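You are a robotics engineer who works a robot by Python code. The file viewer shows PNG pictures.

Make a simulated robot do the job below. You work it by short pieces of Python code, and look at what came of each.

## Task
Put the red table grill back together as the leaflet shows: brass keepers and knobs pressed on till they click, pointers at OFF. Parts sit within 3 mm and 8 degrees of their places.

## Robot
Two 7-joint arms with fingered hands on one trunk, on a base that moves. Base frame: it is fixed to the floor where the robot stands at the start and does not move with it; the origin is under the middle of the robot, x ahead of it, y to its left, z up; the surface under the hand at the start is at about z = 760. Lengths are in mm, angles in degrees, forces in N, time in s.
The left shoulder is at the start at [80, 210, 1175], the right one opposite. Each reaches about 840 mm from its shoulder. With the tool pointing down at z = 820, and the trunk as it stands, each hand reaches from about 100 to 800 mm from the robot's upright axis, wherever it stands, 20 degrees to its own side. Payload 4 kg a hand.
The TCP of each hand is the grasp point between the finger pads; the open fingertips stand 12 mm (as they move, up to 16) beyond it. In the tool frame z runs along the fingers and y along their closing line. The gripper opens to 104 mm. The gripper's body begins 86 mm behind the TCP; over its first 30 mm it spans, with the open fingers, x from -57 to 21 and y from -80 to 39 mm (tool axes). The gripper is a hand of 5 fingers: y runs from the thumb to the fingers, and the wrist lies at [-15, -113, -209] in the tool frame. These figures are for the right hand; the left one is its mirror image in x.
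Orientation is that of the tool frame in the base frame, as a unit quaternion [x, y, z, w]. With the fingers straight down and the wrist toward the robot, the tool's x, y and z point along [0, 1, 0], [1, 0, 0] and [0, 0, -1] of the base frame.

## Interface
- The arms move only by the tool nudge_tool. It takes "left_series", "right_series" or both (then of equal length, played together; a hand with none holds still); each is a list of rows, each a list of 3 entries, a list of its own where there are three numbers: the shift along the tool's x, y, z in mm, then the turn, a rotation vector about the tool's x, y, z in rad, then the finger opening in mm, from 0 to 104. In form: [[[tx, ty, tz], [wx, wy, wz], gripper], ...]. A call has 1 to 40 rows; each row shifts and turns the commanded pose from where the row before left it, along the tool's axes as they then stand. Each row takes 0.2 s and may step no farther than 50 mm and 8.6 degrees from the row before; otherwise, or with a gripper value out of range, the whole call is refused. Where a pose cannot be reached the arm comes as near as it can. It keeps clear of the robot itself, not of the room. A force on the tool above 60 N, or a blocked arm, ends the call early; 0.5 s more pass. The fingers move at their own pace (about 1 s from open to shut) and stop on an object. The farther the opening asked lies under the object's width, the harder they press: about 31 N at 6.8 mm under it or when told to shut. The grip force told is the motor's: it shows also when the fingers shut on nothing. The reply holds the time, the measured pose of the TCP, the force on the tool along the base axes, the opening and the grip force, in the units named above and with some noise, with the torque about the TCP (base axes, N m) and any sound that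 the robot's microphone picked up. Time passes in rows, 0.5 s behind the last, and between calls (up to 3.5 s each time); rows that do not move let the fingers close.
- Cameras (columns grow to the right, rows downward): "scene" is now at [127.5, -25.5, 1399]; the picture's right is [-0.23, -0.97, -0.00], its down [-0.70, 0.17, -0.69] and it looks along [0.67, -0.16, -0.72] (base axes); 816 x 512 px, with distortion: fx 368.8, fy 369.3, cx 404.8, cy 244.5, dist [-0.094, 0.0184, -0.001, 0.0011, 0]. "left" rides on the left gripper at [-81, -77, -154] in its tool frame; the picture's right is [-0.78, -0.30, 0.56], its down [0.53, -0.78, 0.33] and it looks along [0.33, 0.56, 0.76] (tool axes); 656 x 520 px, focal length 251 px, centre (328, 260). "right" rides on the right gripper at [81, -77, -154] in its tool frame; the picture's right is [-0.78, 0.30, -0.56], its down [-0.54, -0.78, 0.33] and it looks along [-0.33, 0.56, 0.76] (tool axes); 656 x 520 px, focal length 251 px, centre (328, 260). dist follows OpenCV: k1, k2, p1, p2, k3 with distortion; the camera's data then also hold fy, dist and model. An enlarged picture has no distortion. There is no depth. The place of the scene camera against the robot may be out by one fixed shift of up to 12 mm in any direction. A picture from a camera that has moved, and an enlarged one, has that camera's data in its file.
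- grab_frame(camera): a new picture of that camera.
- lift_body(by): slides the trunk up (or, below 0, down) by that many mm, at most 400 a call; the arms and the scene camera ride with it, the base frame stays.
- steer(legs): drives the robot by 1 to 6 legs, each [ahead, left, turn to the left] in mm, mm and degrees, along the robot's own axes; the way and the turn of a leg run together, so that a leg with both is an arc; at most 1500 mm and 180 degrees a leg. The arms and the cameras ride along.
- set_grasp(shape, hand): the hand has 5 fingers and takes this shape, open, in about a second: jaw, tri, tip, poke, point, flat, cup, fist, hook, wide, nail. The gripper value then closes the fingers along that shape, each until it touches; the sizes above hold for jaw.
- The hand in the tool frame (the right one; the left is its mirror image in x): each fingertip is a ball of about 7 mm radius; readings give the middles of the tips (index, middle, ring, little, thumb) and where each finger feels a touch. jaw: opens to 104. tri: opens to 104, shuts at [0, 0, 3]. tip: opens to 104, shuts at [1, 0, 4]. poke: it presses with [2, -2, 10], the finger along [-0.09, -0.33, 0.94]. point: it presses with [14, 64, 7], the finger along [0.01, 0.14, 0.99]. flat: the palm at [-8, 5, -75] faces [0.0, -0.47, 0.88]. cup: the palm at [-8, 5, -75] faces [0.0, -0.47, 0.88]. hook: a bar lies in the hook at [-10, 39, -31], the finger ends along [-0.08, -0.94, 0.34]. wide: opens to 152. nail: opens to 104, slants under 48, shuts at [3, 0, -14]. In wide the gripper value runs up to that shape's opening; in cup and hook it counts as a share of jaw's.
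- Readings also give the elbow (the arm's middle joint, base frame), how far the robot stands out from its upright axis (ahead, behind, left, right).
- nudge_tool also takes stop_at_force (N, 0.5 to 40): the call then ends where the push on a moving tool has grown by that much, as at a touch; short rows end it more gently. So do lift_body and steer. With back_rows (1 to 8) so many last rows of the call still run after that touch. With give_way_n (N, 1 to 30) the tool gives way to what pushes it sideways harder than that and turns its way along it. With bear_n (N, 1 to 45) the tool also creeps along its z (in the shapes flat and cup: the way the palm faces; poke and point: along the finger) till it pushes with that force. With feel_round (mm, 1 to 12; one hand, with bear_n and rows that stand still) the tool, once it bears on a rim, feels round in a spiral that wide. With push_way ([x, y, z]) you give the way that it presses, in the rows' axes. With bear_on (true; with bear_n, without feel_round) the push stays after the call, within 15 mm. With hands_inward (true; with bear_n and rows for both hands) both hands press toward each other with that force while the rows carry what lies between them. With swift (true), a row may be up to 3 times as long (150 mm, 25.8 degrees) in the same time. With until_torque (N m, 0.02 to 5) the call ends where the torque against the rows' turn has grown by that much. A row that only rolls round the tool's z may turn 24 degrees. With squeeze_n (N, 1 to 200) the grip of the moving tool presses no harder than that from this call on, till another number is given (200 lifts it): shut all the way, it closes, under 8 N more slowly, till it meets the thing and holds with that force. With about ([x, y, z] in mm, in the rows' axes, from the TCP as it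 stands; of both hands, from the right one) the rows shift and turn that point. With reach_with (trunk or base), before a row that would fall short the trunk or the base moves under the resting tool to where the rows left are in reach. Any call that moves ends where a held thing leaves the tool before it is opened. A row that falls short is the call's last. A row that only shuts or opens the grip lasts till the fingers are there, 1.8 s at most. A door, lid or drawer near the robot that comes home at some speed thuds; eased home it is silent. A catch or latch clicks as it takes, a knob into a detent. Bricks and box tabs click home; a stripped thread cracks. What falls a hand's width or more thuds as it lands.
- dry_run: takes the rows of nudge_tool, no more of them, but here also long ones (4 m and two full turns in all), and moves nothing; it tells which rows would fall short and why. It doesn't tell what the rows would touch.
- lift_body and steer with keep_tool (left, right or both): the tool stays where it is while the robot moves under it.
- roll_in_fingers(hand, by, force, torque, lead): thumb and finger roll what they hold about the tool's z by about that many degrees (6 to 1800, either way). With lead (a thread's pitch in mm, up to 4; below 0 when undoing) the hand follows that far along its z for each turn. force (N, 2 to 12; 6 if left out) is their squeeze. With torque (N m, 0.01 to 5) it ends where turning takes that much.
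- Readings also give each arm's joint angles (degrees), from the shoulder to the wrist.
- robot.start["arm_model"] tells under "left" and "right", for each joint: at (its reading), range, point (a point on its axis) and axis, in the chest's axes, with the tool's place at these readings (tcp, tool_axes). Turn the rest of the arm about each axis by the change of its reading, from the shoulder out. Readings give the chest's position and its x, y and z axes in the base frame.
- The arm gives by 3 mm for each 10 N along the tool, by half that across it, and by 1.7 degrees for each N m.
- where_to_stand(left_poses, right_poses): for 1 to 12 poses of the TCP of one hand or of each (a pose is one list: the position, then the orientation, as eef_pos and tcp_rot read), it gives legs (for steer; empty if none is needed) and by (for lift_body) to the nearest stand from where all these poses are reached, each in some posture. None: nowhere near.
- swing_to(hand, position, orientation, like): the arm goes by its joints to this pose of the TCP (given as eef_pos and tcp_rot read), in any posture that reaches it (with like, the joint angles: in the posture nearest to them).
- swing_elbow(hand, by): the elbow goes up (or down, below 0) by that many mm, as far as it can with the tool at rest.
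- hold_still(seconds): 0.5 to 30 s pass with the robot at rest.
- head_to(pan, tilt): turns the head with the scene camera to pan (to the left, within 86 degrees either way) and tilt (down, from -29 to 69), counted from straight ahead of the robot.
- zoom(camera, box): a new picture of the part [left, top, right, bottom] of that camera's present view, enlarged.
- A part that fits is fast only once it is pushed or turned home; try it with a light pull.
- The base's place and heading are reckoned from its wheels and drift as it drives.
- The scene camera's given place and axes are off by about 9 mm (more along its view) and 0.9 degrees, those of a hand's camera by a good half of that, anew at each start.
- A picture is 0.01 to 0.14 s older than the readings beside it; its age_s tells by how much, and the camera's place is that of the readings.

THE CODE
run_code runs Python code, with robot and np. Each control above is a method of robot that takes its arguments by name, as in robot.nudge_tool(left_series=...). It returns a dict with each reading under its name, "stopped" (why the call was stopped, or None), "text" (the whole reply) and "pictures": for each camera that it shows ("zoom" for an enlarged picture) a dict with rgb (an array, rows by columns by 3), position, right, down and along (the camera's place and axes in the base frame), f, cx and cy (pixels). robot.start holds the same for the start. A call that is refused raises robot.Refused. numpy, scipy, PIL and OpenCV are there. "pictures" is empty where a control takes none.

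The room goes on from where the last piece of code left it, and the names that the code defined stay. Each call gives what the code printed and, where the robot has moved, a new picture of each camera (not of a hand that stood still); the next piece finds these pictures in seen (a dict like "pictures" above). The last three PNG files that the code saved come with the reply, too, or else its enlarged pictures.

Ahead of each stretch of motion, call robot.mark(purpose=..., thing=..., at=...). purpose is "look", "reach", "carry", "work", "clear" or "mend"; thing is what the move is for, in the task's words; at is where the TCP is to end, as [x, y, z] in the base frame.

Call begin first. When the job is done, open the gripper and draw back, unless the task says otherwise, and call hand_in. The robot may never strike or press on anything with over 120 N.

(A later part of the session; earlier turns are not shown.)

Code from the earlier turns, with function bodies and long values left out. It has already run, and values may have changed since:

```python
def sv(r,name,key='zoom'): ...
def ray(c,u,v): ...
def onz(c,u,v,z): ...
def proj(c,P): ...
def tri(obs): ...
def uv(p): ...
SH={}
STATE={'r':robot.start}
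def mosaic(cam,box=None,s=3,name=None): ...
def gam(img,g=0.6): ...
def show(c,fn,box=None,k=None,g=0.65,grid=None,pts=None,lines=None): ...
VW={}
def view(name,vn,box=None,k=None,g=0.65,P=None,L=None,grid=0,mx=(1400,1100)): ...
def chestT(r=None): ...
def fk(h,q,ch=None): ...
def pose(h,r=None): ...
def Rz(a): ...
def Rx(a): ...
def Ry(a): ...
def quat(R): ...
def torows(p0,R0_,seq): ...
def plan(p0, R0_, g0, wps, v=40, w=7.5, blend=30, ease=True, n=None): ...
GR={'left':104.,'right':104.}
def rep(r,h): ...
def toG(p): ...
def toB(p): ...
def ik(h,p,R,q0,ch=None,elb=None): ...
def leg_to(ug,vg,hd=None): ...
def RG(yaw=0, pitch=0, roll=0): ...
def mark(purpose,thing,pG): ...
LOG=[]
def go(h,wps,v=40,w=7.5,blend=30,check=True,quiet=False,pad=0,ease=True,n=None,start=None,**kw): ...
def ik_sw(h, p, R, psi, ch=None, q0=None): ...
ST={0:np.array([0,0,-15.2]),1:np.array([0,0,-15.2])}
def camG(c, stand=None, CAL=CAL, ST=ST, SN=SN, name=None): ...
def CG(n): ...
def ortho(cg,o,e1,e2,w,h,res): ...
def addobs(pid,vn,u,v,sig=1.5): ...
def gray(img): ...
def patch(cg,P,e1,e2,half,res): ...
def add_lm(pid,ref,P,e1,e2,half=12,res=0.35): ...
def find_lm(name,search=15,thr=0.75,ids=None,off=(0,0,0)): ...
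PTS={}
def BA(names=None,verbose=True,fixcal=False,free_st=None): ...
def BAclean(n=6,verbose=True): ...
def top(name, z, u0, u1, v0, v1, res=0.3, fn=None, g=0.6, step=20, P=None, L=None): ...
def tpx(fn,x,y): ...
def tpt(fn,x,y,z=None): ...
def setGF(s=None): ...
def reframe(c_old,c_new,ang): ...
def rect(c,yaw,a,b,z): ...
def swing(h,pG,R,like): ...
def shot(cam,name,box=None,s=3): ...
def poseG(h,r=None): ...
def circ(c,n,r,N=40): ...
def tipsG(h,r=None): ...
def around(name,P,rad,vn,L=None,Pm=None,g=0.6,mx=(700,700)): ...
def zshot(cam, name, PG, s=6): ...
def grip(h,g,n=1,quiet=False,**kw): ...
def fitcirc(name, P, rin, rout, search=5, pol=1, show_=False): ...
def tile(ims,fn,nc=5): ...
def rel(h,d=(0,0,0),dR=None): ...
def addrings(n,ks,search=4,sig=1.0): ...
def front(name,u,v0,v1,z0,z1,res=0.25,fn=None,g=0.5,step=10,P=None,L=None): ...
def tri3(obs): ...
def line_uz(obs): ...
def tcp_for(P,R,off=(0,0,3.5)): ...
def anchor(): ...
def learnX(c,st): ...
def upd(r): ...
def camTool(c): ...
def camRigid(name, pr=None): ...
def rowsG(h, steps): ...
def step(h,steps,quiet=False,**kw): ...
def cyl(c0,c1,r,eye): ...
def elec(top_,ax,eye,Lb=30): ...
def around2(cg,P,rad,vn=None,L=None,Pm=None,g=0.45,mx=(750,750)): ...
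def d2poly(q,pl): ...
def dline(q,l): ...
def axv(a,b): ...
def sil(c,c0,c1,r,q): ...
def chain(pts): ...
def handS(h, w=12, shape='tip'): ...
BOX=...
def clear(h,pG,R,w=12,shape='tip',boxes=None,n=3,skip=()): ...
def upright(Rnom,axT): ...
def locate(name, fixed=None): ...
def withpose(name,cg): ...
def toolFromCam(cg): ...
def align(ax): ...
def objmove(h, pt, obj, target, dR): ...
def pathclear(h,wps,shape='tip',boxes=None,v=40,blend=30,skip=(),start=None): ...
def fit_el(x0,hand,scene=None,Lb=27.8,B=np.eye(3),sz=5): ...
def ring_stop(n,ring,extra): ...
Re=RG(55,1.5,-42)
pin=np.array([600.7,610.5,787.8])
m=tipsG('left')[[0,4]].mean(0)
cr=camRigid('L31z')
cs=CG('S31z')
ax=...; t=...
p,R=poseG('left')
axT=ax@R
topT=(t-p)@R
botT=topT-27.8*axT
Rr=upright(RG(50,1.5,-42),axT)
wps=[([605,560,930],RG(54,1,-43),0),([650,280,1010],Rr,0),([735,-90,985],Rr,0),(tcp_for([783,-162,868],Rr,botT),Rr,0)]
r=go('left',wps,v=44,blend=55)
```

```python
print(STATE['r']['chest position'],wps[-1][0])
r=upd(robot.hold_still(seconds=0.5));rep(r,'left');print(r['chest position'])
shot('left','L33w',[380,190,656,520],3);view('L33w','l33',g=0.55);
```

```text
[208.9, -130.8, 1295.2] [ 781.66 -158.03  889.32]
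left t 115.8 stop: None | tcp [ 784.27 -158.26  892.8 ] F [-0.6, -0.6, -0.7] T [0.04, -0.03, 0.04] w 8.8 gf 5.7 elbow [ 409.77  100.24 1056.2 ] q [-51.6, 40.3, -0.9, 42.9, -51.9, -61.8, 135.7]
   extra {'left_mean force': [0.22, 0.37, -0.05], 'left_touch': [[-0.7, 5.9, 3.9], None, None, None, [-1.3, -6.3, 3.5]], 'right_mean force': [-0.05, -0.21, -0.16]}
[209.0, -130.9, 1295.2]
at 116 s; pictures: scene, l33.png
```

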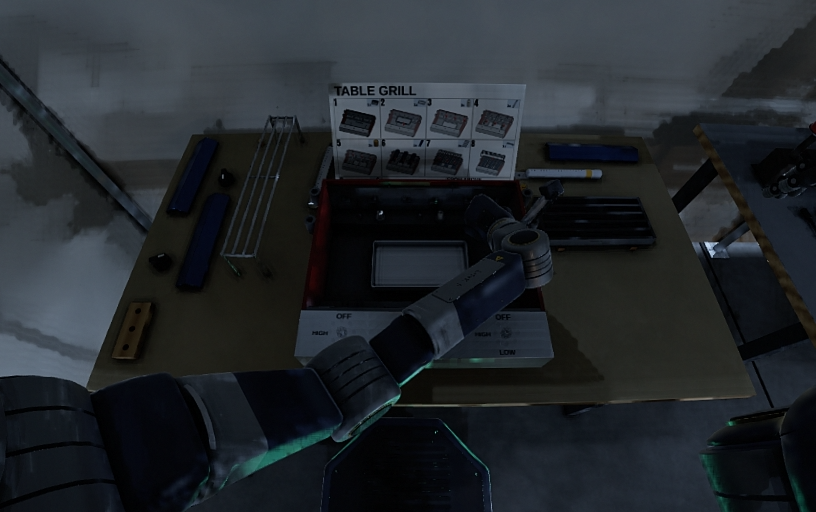

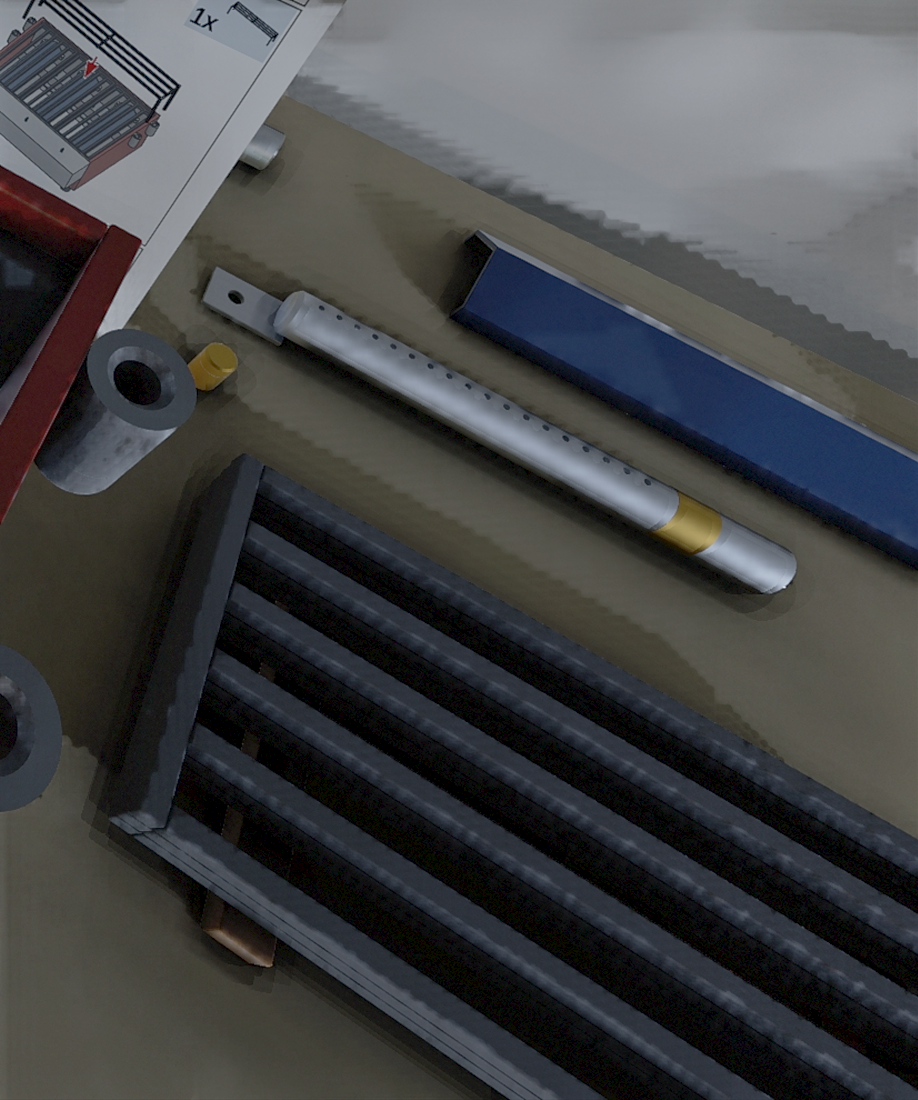

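```python
pt,Rt=ring_stop('L33','ringR',None)
bot=pt+Rt@botT+[0.2,-0.5,0];ax=Rt@axT;print(bot,ax)
pA,RA=objmove('left',pt,bot,[800.0,-173.3,858.5],align(ax))
r=go('left',[(pA,RA,0),(pA-[0,0,16],RA,0)],v=3.8,w=2,blend=2,ease=False,stop_at_force=3)
print('bottom z now',poseG('left')[0][2]-pA[2]+858.5,r.get('left_touch'))
zshot('left','L34z',np.array([PTS['ringR']+[0,0,15]]),6);view('L34z','e1',g=0.42,k=1.4);
```

```text
8
locate L33 9 pts, shift [0.84 0.07 0.09 0.09 0.06 0.06] med res 0.3 max 1.8
[ 787.08 -162.72  871.75] [-0.  0.  1.]
left t 118.8 stop: None | tcp [ 797.4  -166.75  864.6 ] F [-0.2, -1.0, 0.6] T [-0.01, 0.0, 0.0] w 8.8 gf 6.0 elbow [ 426.09   83.07 1071.4 ] q [-50.7, 45.7, -2.2, 29.0, -54.3, -56.7, 143.1]
   extra {'left_touch': [[-0.9, 5.7, 4.2], None, None, None, [-0.9, -6.1, 4.2]], "left joints allow a turn about the tool's z of": [110.0, -50.0]}
bottom z now 843.5259184985563 [[-0.9, 5.7, 4.2], None, None, None, [-0.9, -6.1, 4.2]]
at 119 s; pictures: scene, left, e0.png, e1.png
```

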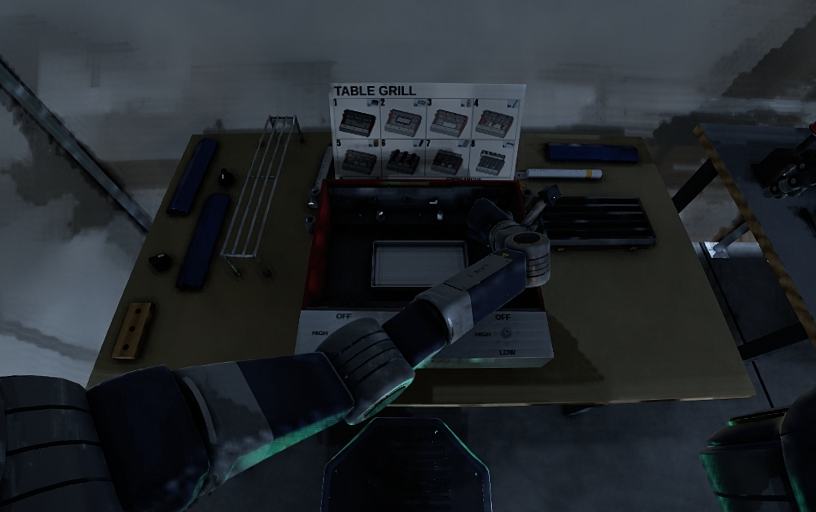

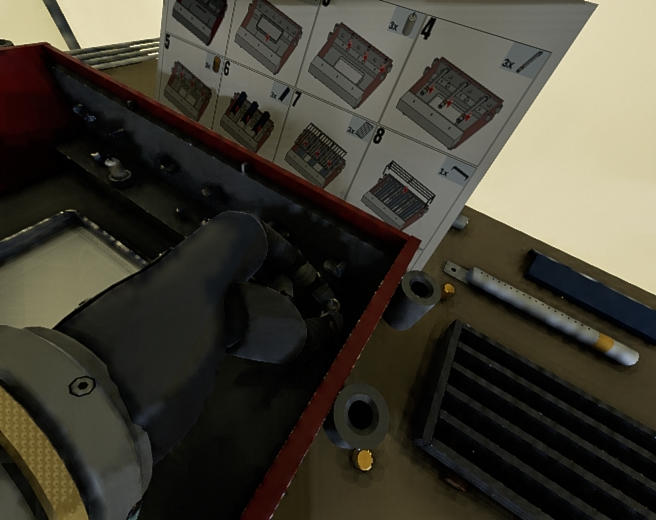

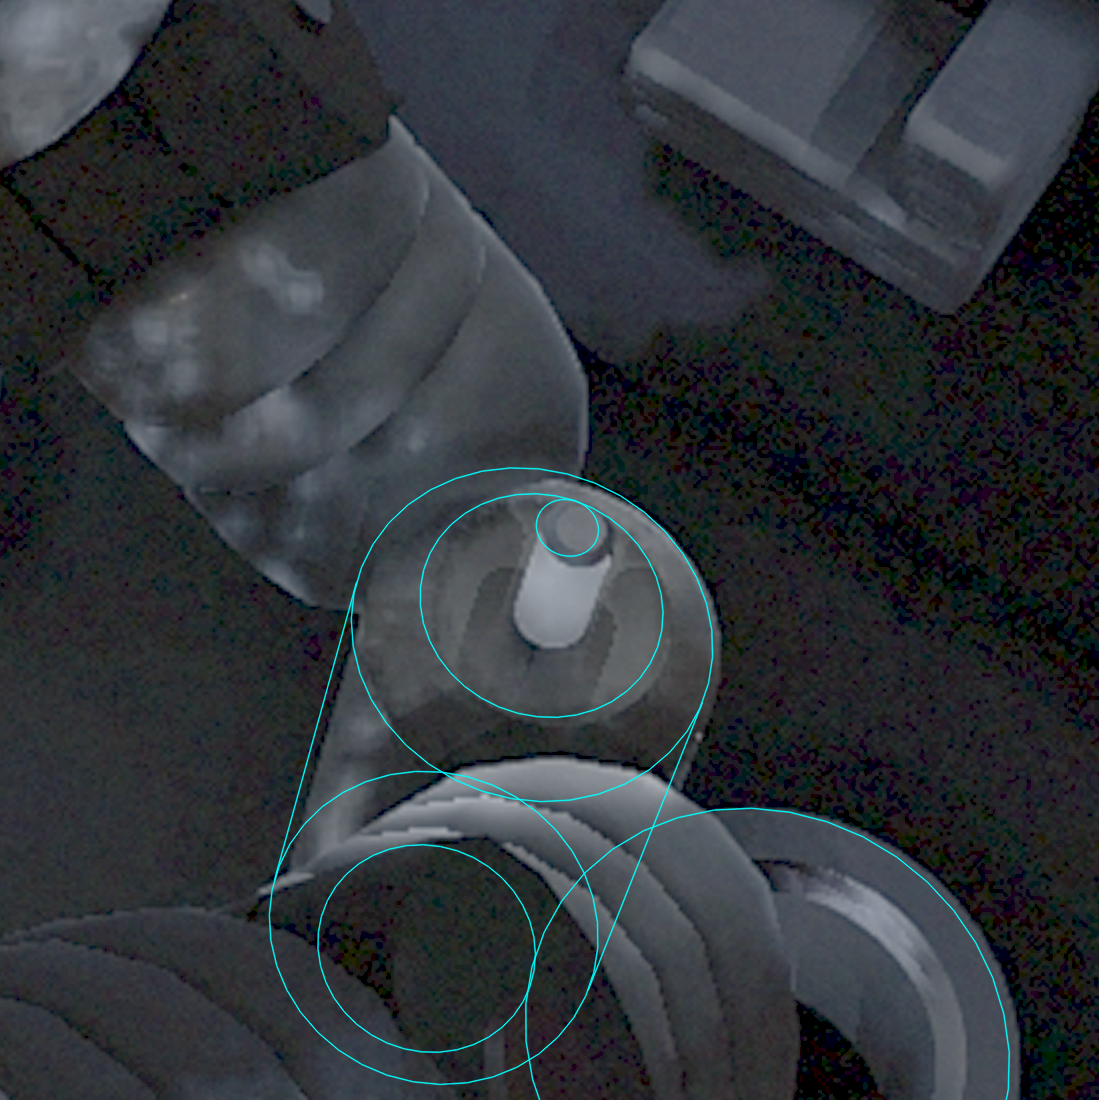

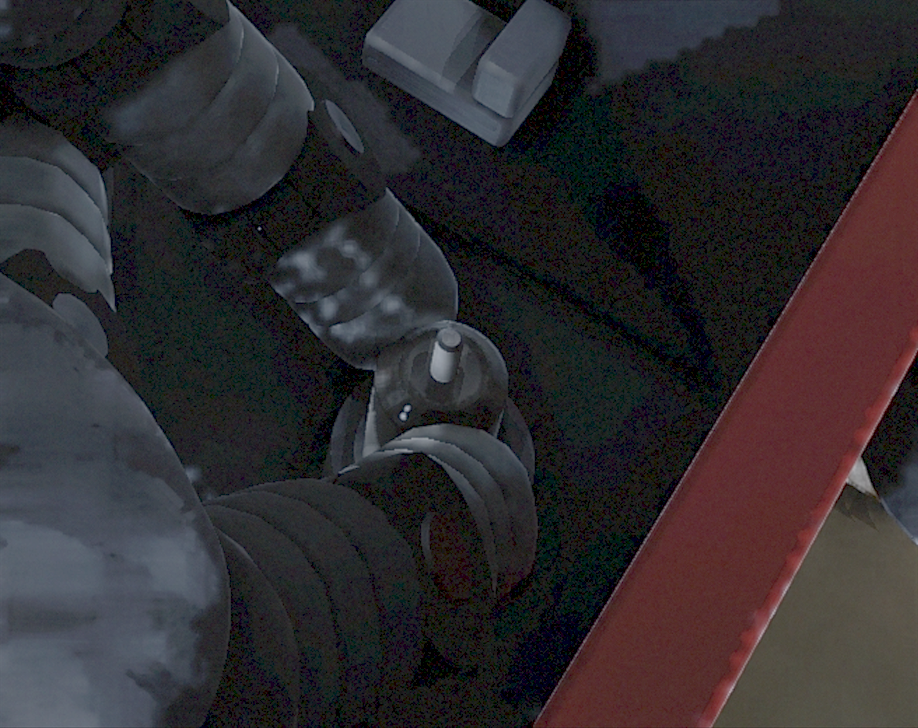

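```python
cb=camG(VW['l23b']);rb=toG([*STATE['r']['robot x, y, heading'][:2],0]);print(rb,cb['position'])
def onv(c,x,y,v): o,d=ray(c,x,y);return o+d*(v-o[1])/d[1]
def onu(c,x,y,u): o,d=ray(c,x,y);return o+d*(u-o[0])/d[0]
for a_,b_ in(((161,307),(69,519)),((0,318),(0,460))):
    for u in (0,50,100,150,200): A=onu(cb,*a_,u);B_=onu(cb,*b_,u);print(u,A.round(),B_.round(),((A+B_)/2)[1].round(1))
c33=withpose('l33',locate('L33'))
tile([top(n,782,960,1170,-660,-220,0.32,g=g) for n,g in((withpose('L33w',c33),.5),('L1',.55))],'a',1)
tile([top(n,782,960,1170,-660,-220,0.32,g=g) for n,g in(('R1',.55),('S3',.42))],'b',1)
```

```text
[220.73  27.87   0.  ] [839.98 152.49 979.29]
0 [   0.   59. 1048.] [   0.  -59. 1048.] 0.1
50 [  50.   65. 1044.] [  50.  -46. 1044.] 9.2
100 [ 100.   70. 1040.] [ 100.  -34. 1040.] 18.2
150 [ 150.   76. 1036.] [ 150.  -21. 1036.] 27.3
200 [ 200.   81. 1032.] [ 200.   -9. 1032.] 36.4
0 [   0.   36. 1097.] [   0.  -34. 1078.] 1.4
50 [  50.   43. 1090.] [  50.  -23. 1072.] 10.4
100 [ 100.   50. 1083.] [ 100.  -11. 1066.] 19.4
150 [ 150.   57. 1076.] [ 150.   -0. 1061.] 28.4
200 [ 200.   64. 1069.] [ 200.   11. 1055.] 37.4
locate L33 9 pts, shift [0.84 0.07 0.09 0.09 0.06 0.06] med res 0.3 max 1.8
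at 119 s; pictures: a.png, b.png
```

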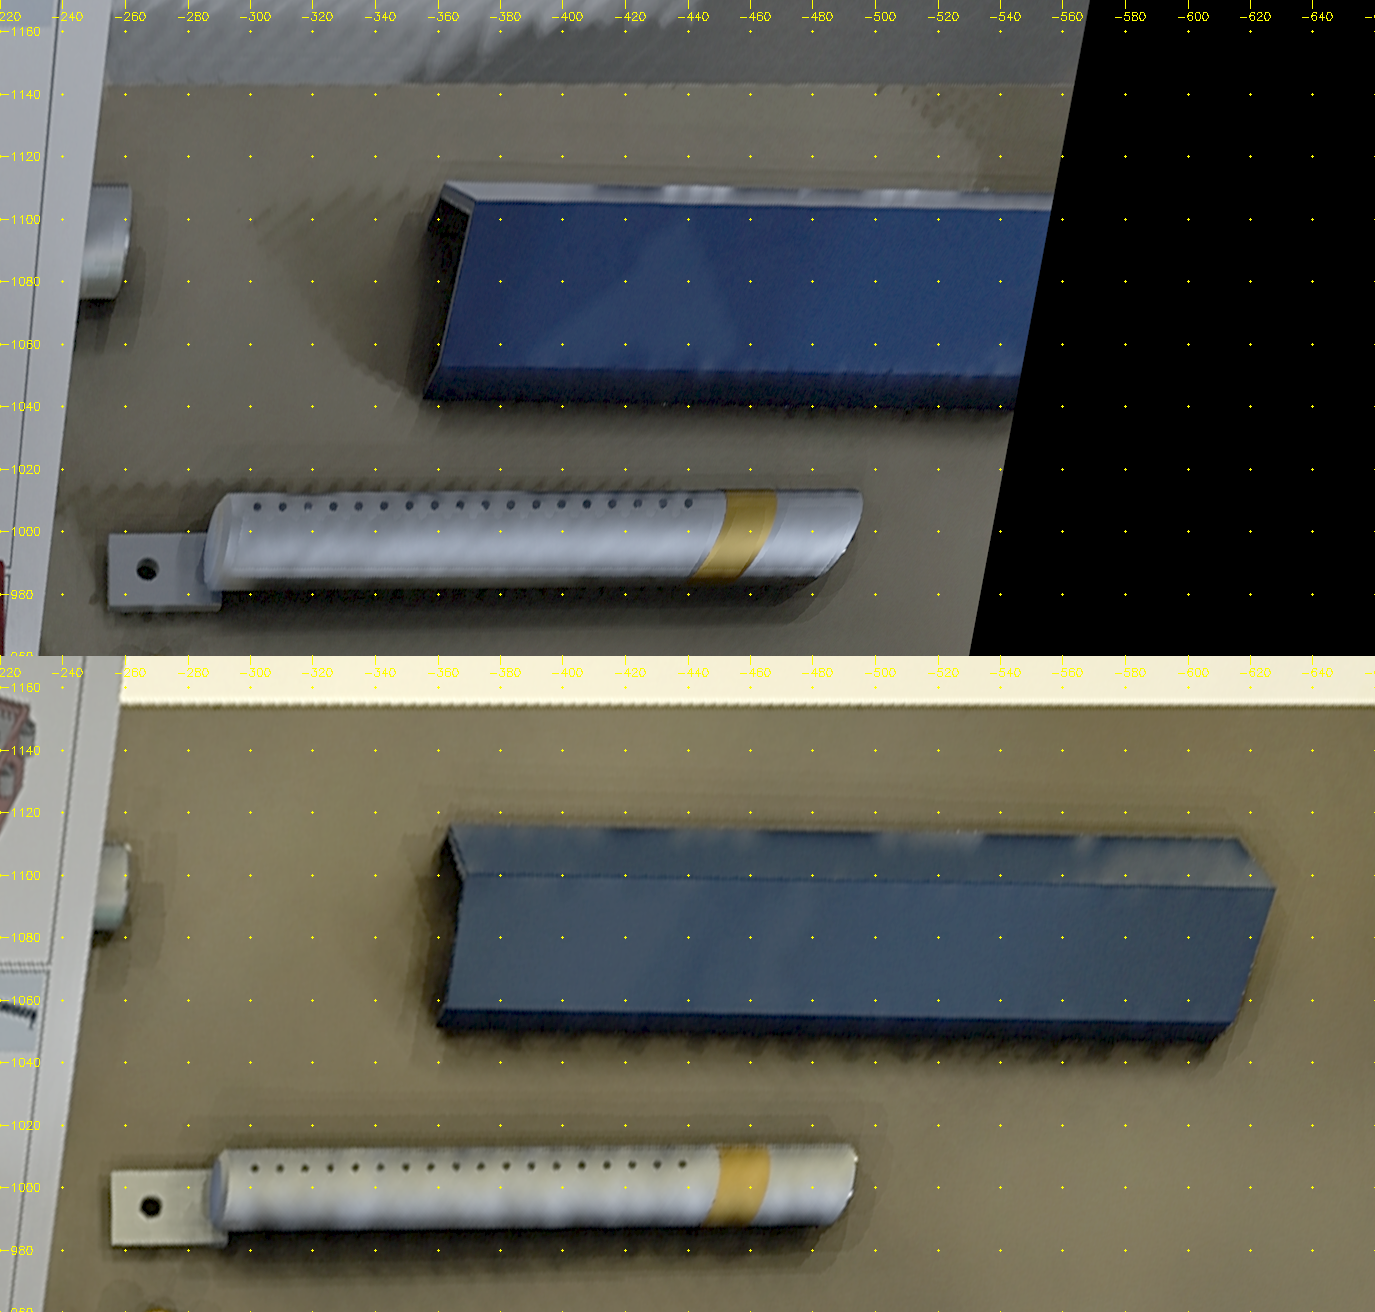

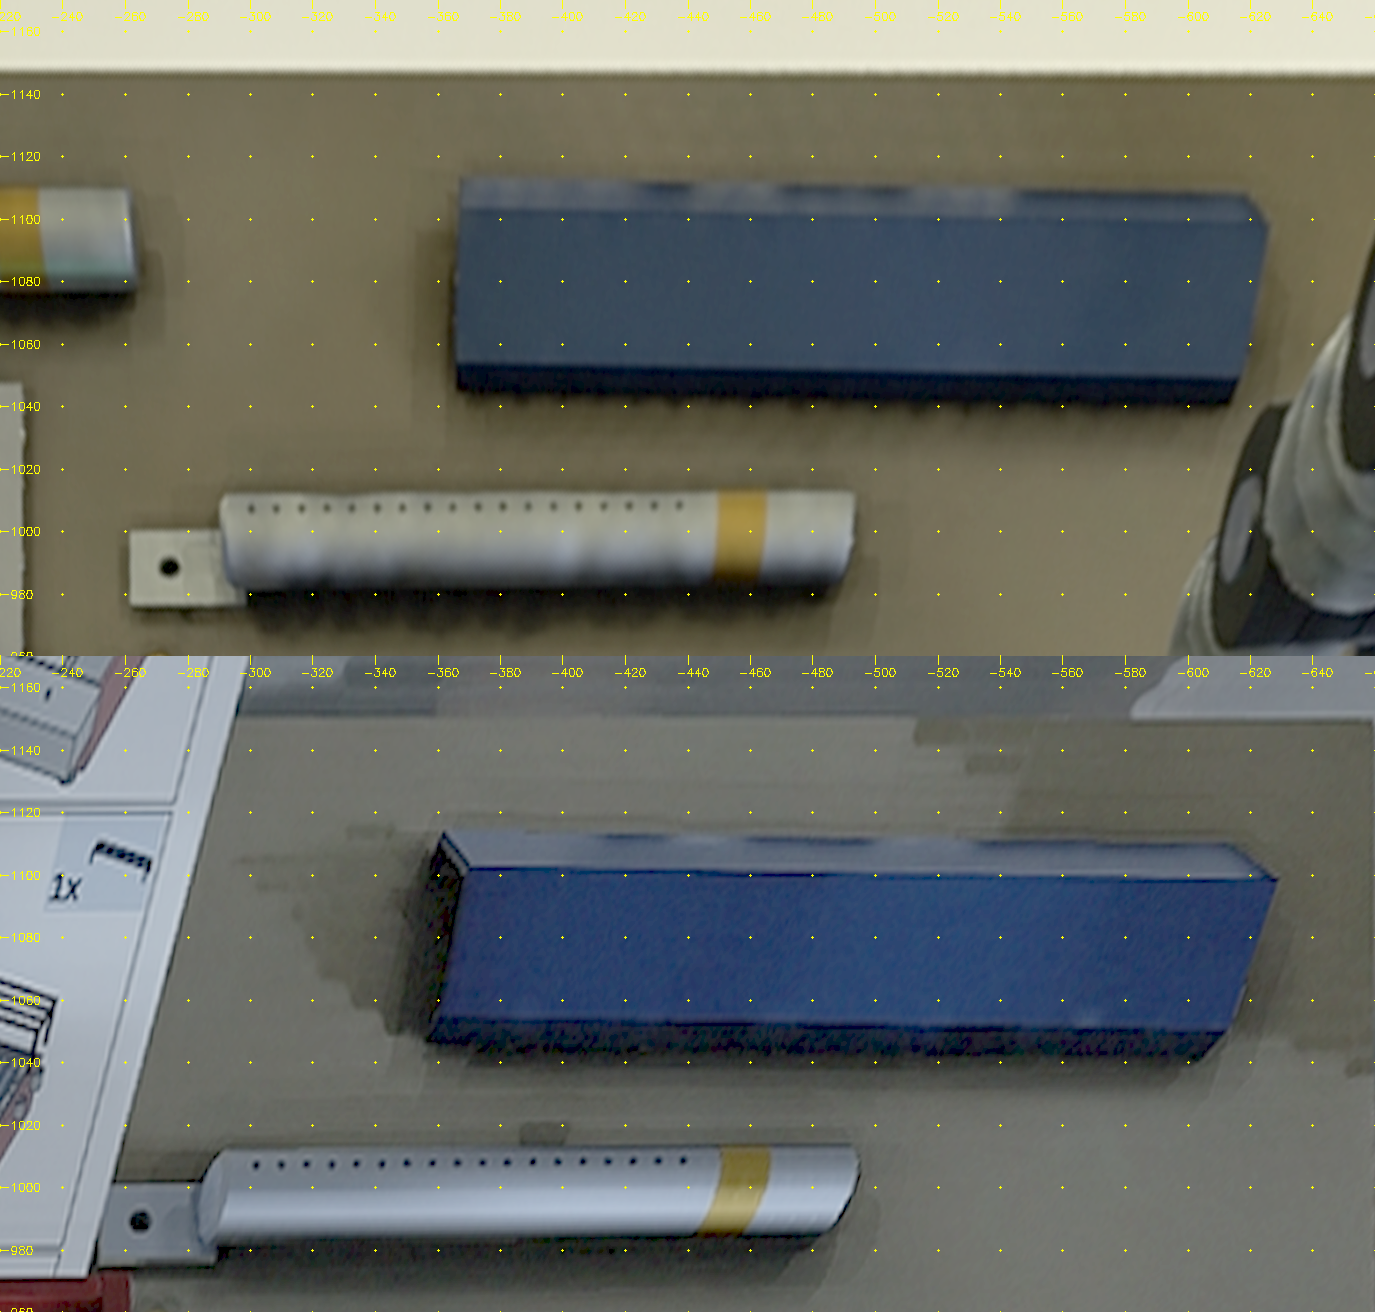

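```python
cams=[withpose('L33w',c33),CG('L1'),CG('R1'),CG('S3')]
def triT(px,cams=cams,u1=1170,v1=-220,res=.32,z=782):
    A=np.zeros((3,3));b=np.zeros(3);rs=[]
    for c,q in zip(cams,px):
        if q is None: continue
        o=c['position'];d=np.array([u1-q[1]*res,v1-q[0]*res,z])-o;d/=np.linalg.norm(d);M=np.eye(3)-np.outer(d,d);A+=M;b+=M@o;rs.append((o,M))
    p=np.linalg.solve(A,b);return p.round(1),[round(float(np.linalg.norm(M@(p-o))),1) for o,M in rs]
for k,px in dict(hole=[(147,568),(151,551),(170,567),(140,565)],f1=[(257,507),(255,512),(252,509),(256,509)],f2=[(688,503),(683,508),(680,506),(684,505)],tabFar=[(109,534),(112,516),(131,531),None],tabNear=[(109,605),(112,588),(131,605),(100,610)],
  tCl=[(472,201),(464,218),(460,209),(470,212)],tCr=[None,(1274,231),(1268,224),(1277,223)]).items(): print(k,triT(px))
print('edges',line_uz([('L1',(1170-.32*488,782)),('R1',(1170-.32*491,782)),('S3',(1170-.32*490,782))]))
tile([top(n,772,820,1170,140,460,0.45,g=g) for n,g in(('L2',.55),('S3',.42))],'a',2)
tile([top(n,772,980,1170,-300,-60,0.3,g=g) for n,g in(('R1',.55),)]+[view('L4',None,g=.5,mx=(700,630))['img']],'b',2)
```

```text
hole (array([1004.2, -271.7,  765.7]), [0.4, 0.3, 0.2, 0.2])
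f1 (array([1004.5, -300.9,  784.8]), [0.2, 0.1, 0.1, 0.2])
f2 (array([1005.4, -437.1,  785. ]), [0.3, 0.0, 0.3, 0.2])
tabFar (array([1015.4, -258.9,  766.2]), [0.3, 0.3, 0.2])
tabNear (array([ 991.8, -259. ,  765. ]), [0.8, 0.3, 0.3, 1.3])
tCl (array([1095.4, -366.6,  788.6]), [0.5, 0.6, 0.4, 0.3])
tCr (array([1091.1, -622.5,  788.6]), [0.2, 0.2, 0.4])
edges (array([1015.5,  779.4]), array([-0. , -0.1,  0.1]))
at 119 s; pictures: a.png, b.png
```

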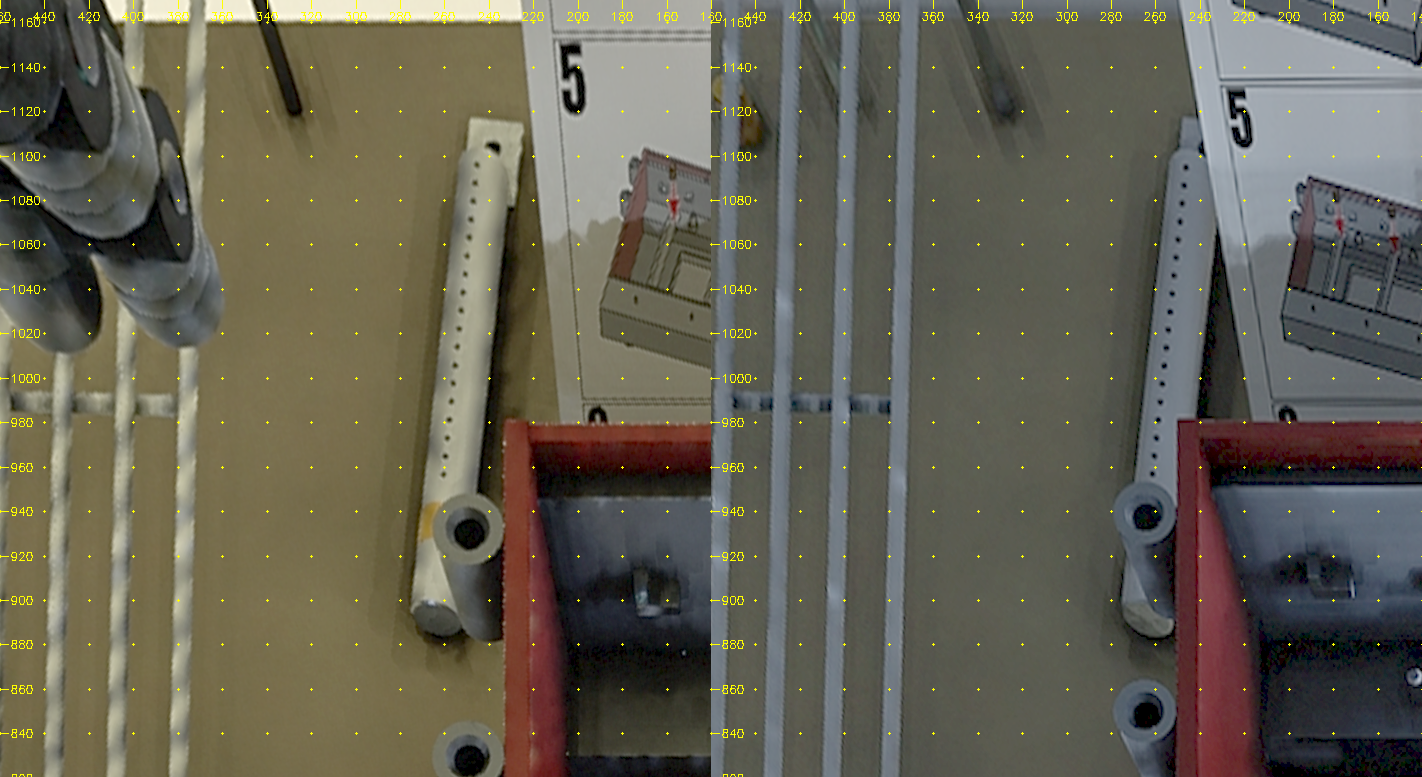

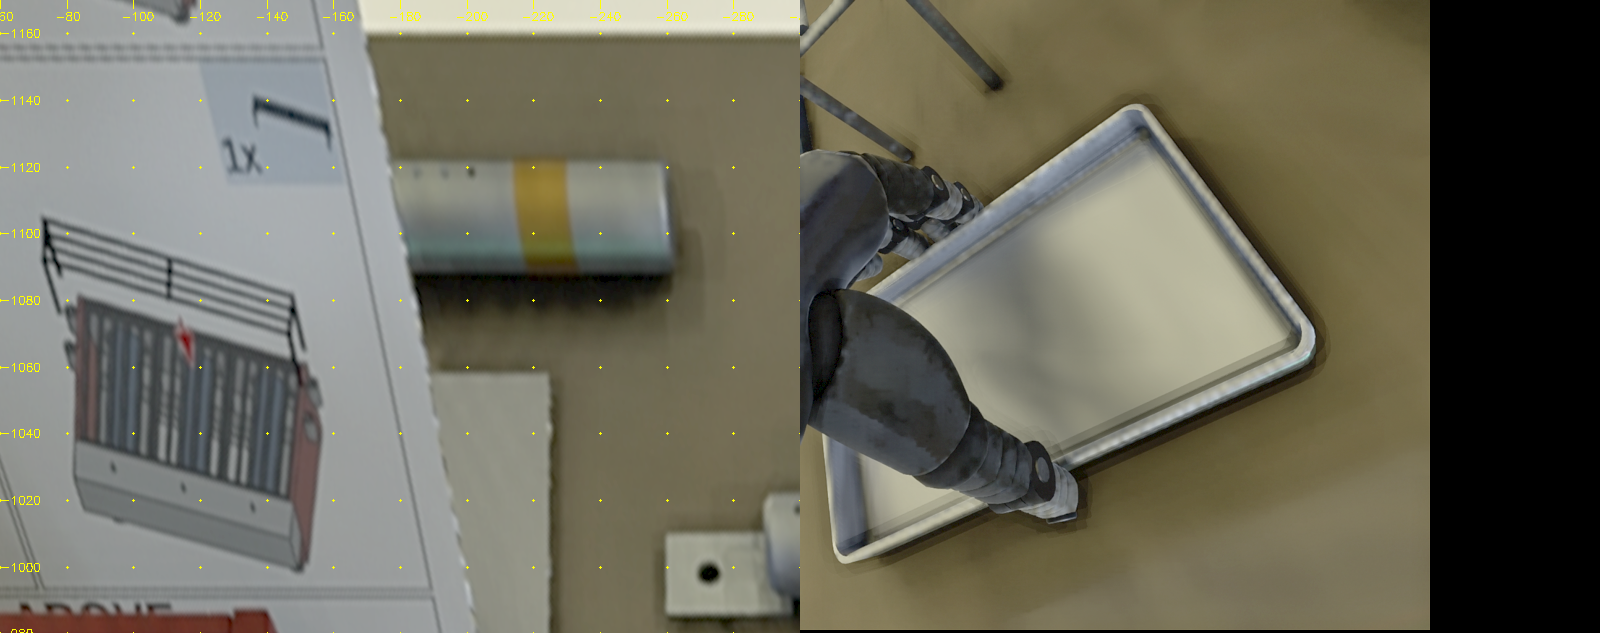

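```python
def standG(legs):
    x,y,h=STATE['r']['robot x, y, heading']
    for a_,l_,t_ in legs:
        d=Rz(h+t_/2)@np.array([a_,l_,0.])*np.sinc(np.radians(t_/2)/np.pi);x+=d[0];y+=d[1];h+=t_
    return toG([x,y,0])[:2].round(),round(h-ST[max(ST)][2],1)
for u in(1100,1200,1300,1400,1500):
    w=robot.where_to_stand(left_poses=[[*map(float,toB([u,240,1000])),*quat(RG(0))]],right_poses=[[*map(float,toB([u,-180,1000])),*quat(RG(0))]])
    print(u,w['text'].replace('\n',' '),standG(w['legs']) if w.get('legs') else None)
for n,st in(('S8h',SH['S8h']['state']),('S7',SH['S7']['state'])):
    cs=CG(n);p,R=poseG('left',st);S=handS('left',26 if n=='S8h' else 104)[::3]
    view(cs,'m'+n,g=0.4,mx=(1100,800),L=[circ(p+R@s[:3],p+R@s[:3]-cs['position'],s[3],20) for s in S])
```

```text
1100 legs: [[225.0, 0.0, 0.0]] by: 0.0 (array([446.,  26.]), np.float64(-0.4))
1200 legs: [[225.0, 0.0, 0.0]] by: -100.0 (array([446.,  26.]), np.float64(-0.4))
1300 legs: None by: None None
1400 legs: None by: None None
1500 legs: None by: None None
at 119 s; pictures: scene, mS8h.png, mS7.png
```

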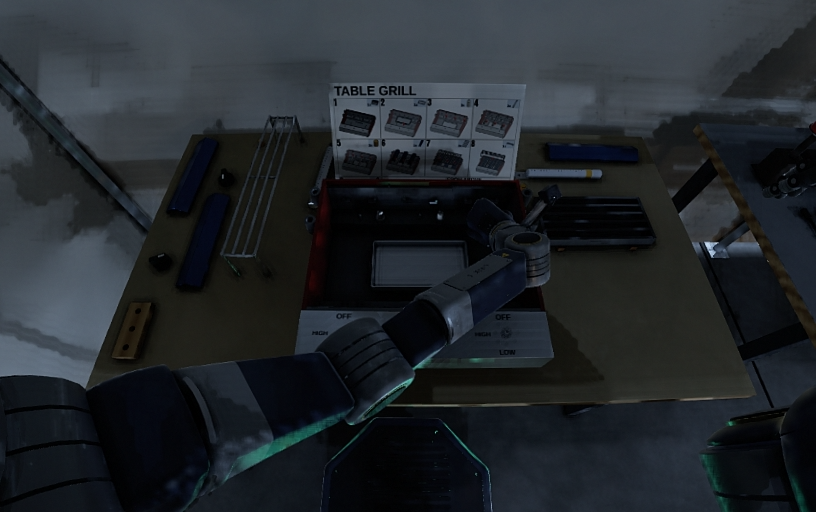

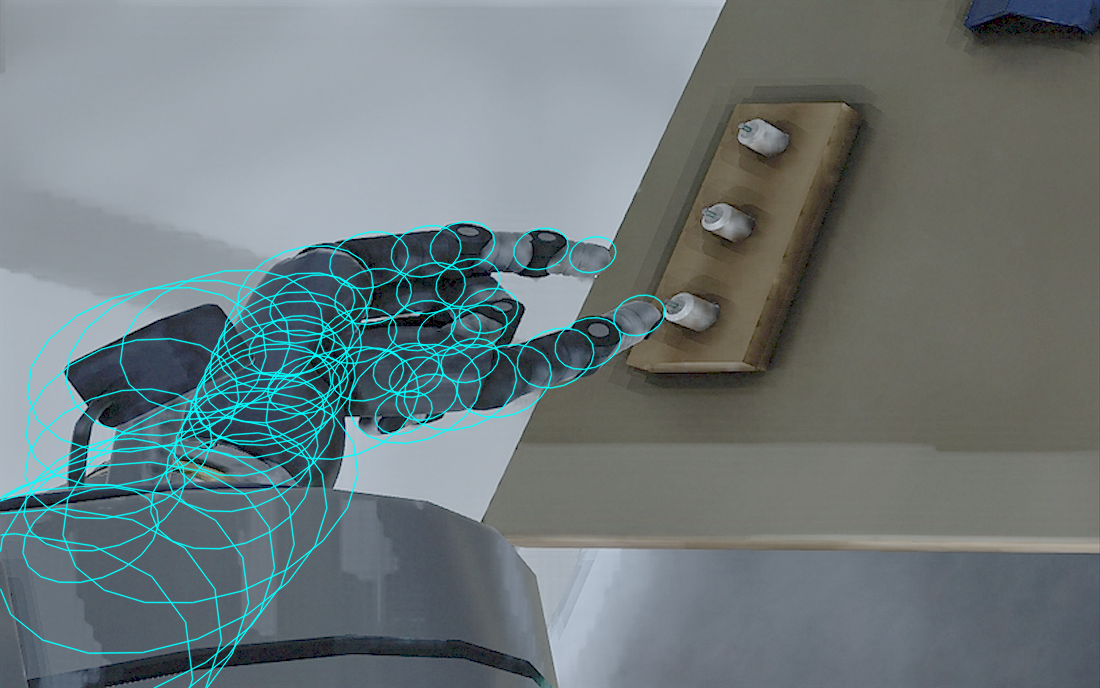

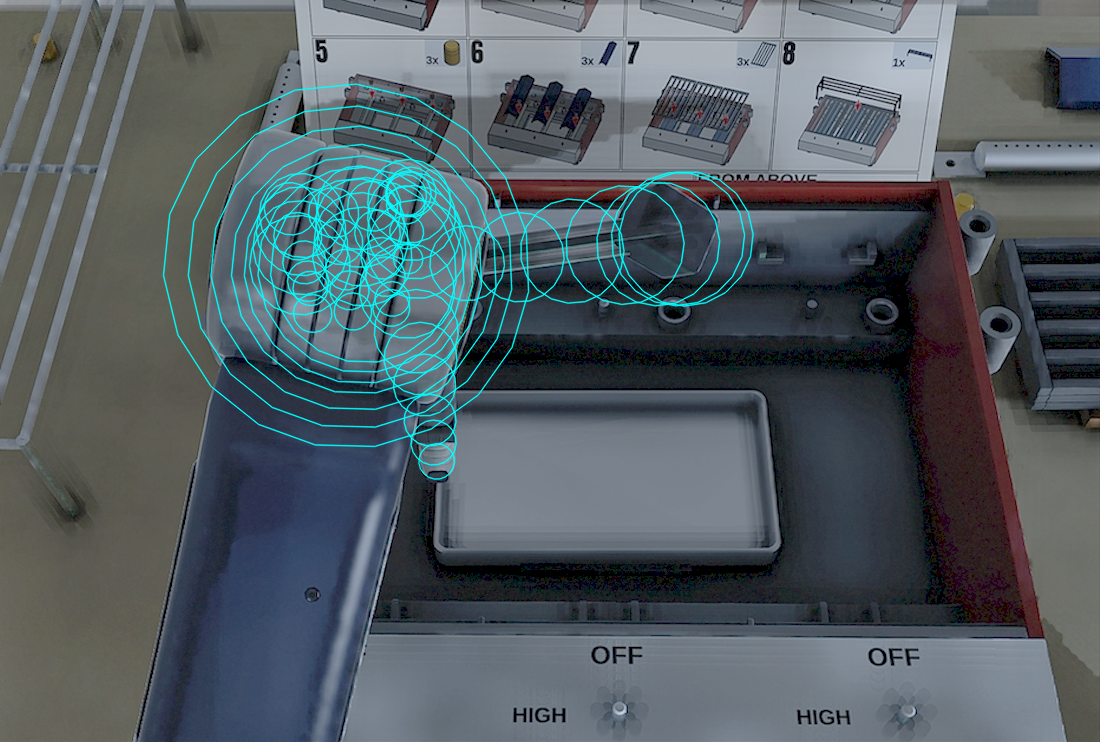

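```python
BOX['elM']=([794,-50,844],[806,-37,876]);BOX['elR']=([794,-179,844],[806,-167,876])
mark('clear','electrode',[715,230,990])
r=grip('left',17,quiet=True)
p,R=pose('left');pg=toG(p)
wps=[(pg+[-10,8,22],R,18),([745,-110,985],RG(35,0,-30),40),([715,230,990],RG(-92,0,0),104)]
print(pathclear('left',wps,v=42,blend=20,skip=('ring','elR')))
r=go('left',wps,v=42,w=8,blend=20)
zshot('scene','S35z',np.array([PTS['ringR'],PTS['ringM']]),6);cs=CG('S35z')
view(cs,'e1',g=0.4,k=1.4,L=elec([800,-173.3,870],[0,0,1],cs['position'],18)[2:6]+elec([800,-43.6,870],[0,0,1],cs['position'],18)[2:6]);
```

```text
((5.4, 'brk-130_-1', [-1.0, 19.0, -4.0]), [796.0, -165.0, 869.0])
left t 125.7 stop: None | tcp [715.75 229.04 991.4 ] F [-0.1, -0.1, 0.4] T [0.02, -0.01, -0.01] w 101.9 gf 0.1 elbow [ 470.86  311.99 1059.6 ] q [22.3, 41.7, -13.7, 74.3, 50.6, -115.3, -81.8]
   extra {"left joints allow a turn about the tool's z of": [110.0, -290.0]}
at 126 s; pictures: scene, left, e1.png
```

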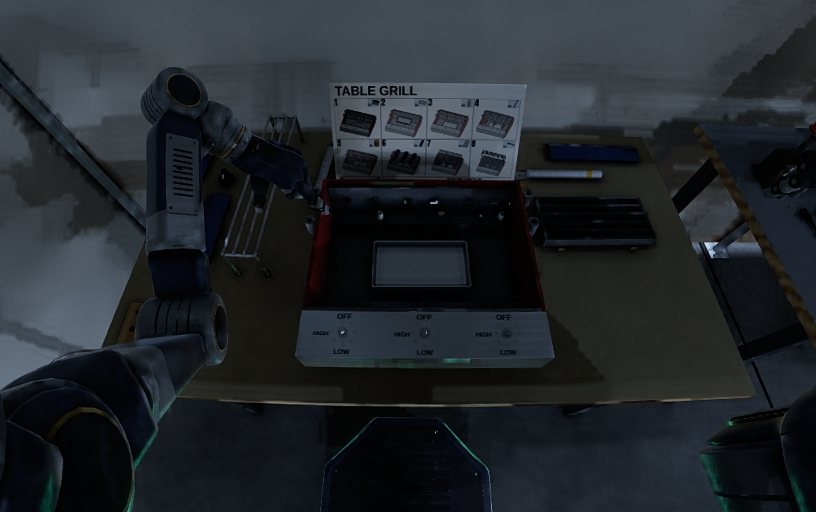

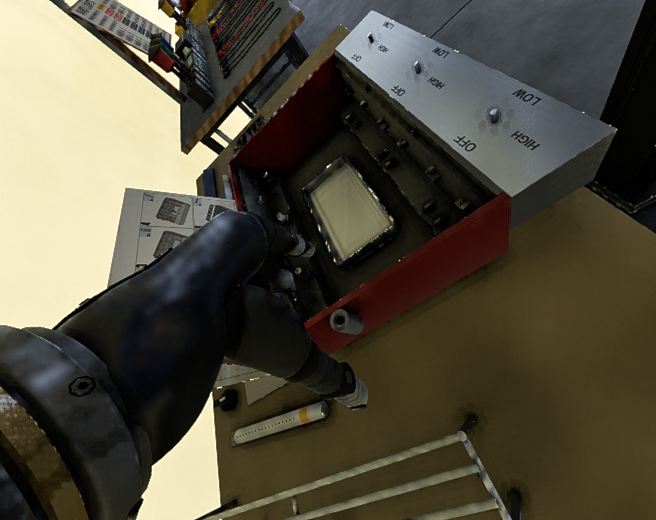

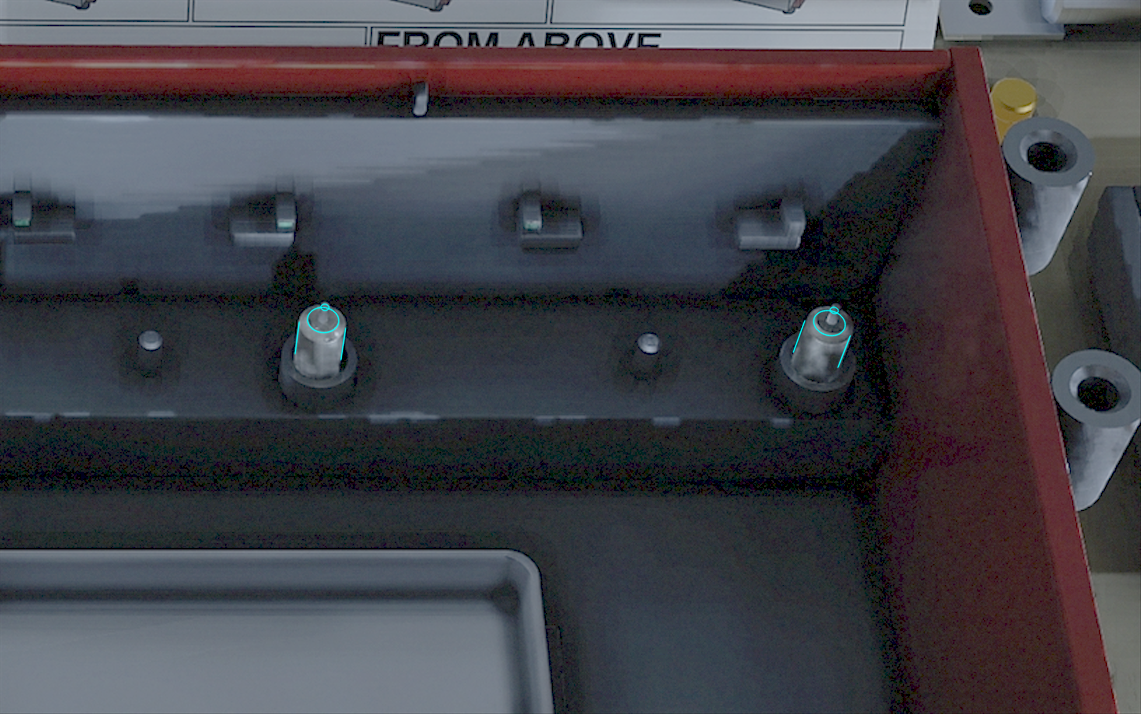

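```python
shot('left','L35',[200,0,656,520],3);print(find_lm('L35',search=6))
view('L35','l35',g=0.55,mx=(1300,1400))
mark('reach','burner',[995,251,776])
r=upd(robot.set_grasp(shape='tri',hand='left'));GR['left']=104.;print(r['left_fingertips'])
r=upd(robot.lift_body(by=25))
def drive(ug,vg,hd=None,**kw):
    lg=leg_to(ug,vg,hd);r=upd(robot.steer(legs=[lg],**kw));LOG.append(r['text']);k=max(ST);ST[k+1]=ST[k].copy()
    print('drove',np.round(lg,1),r['stopped'],'at',toG([*r['robot x, y, heading'][:2],0]),r['robot x, y, heading'][2]-ST[k][2],r.get('heard'));return r
r=drive(448,120)
```

```text
10
[[-9.1, 59.0, 1.7], [9.0, 52.8, 3.5], [25.3, -7.0, -55.5], [37.0, -7.5, -61.2], [0.5, -58.1, 2.4]]
drove [227.1  92.9   0.4] None at [447.98 123.53   0.  ] -0.16095042903655532 None
at 131 s; pictures: scene, right, left, l35.png
```

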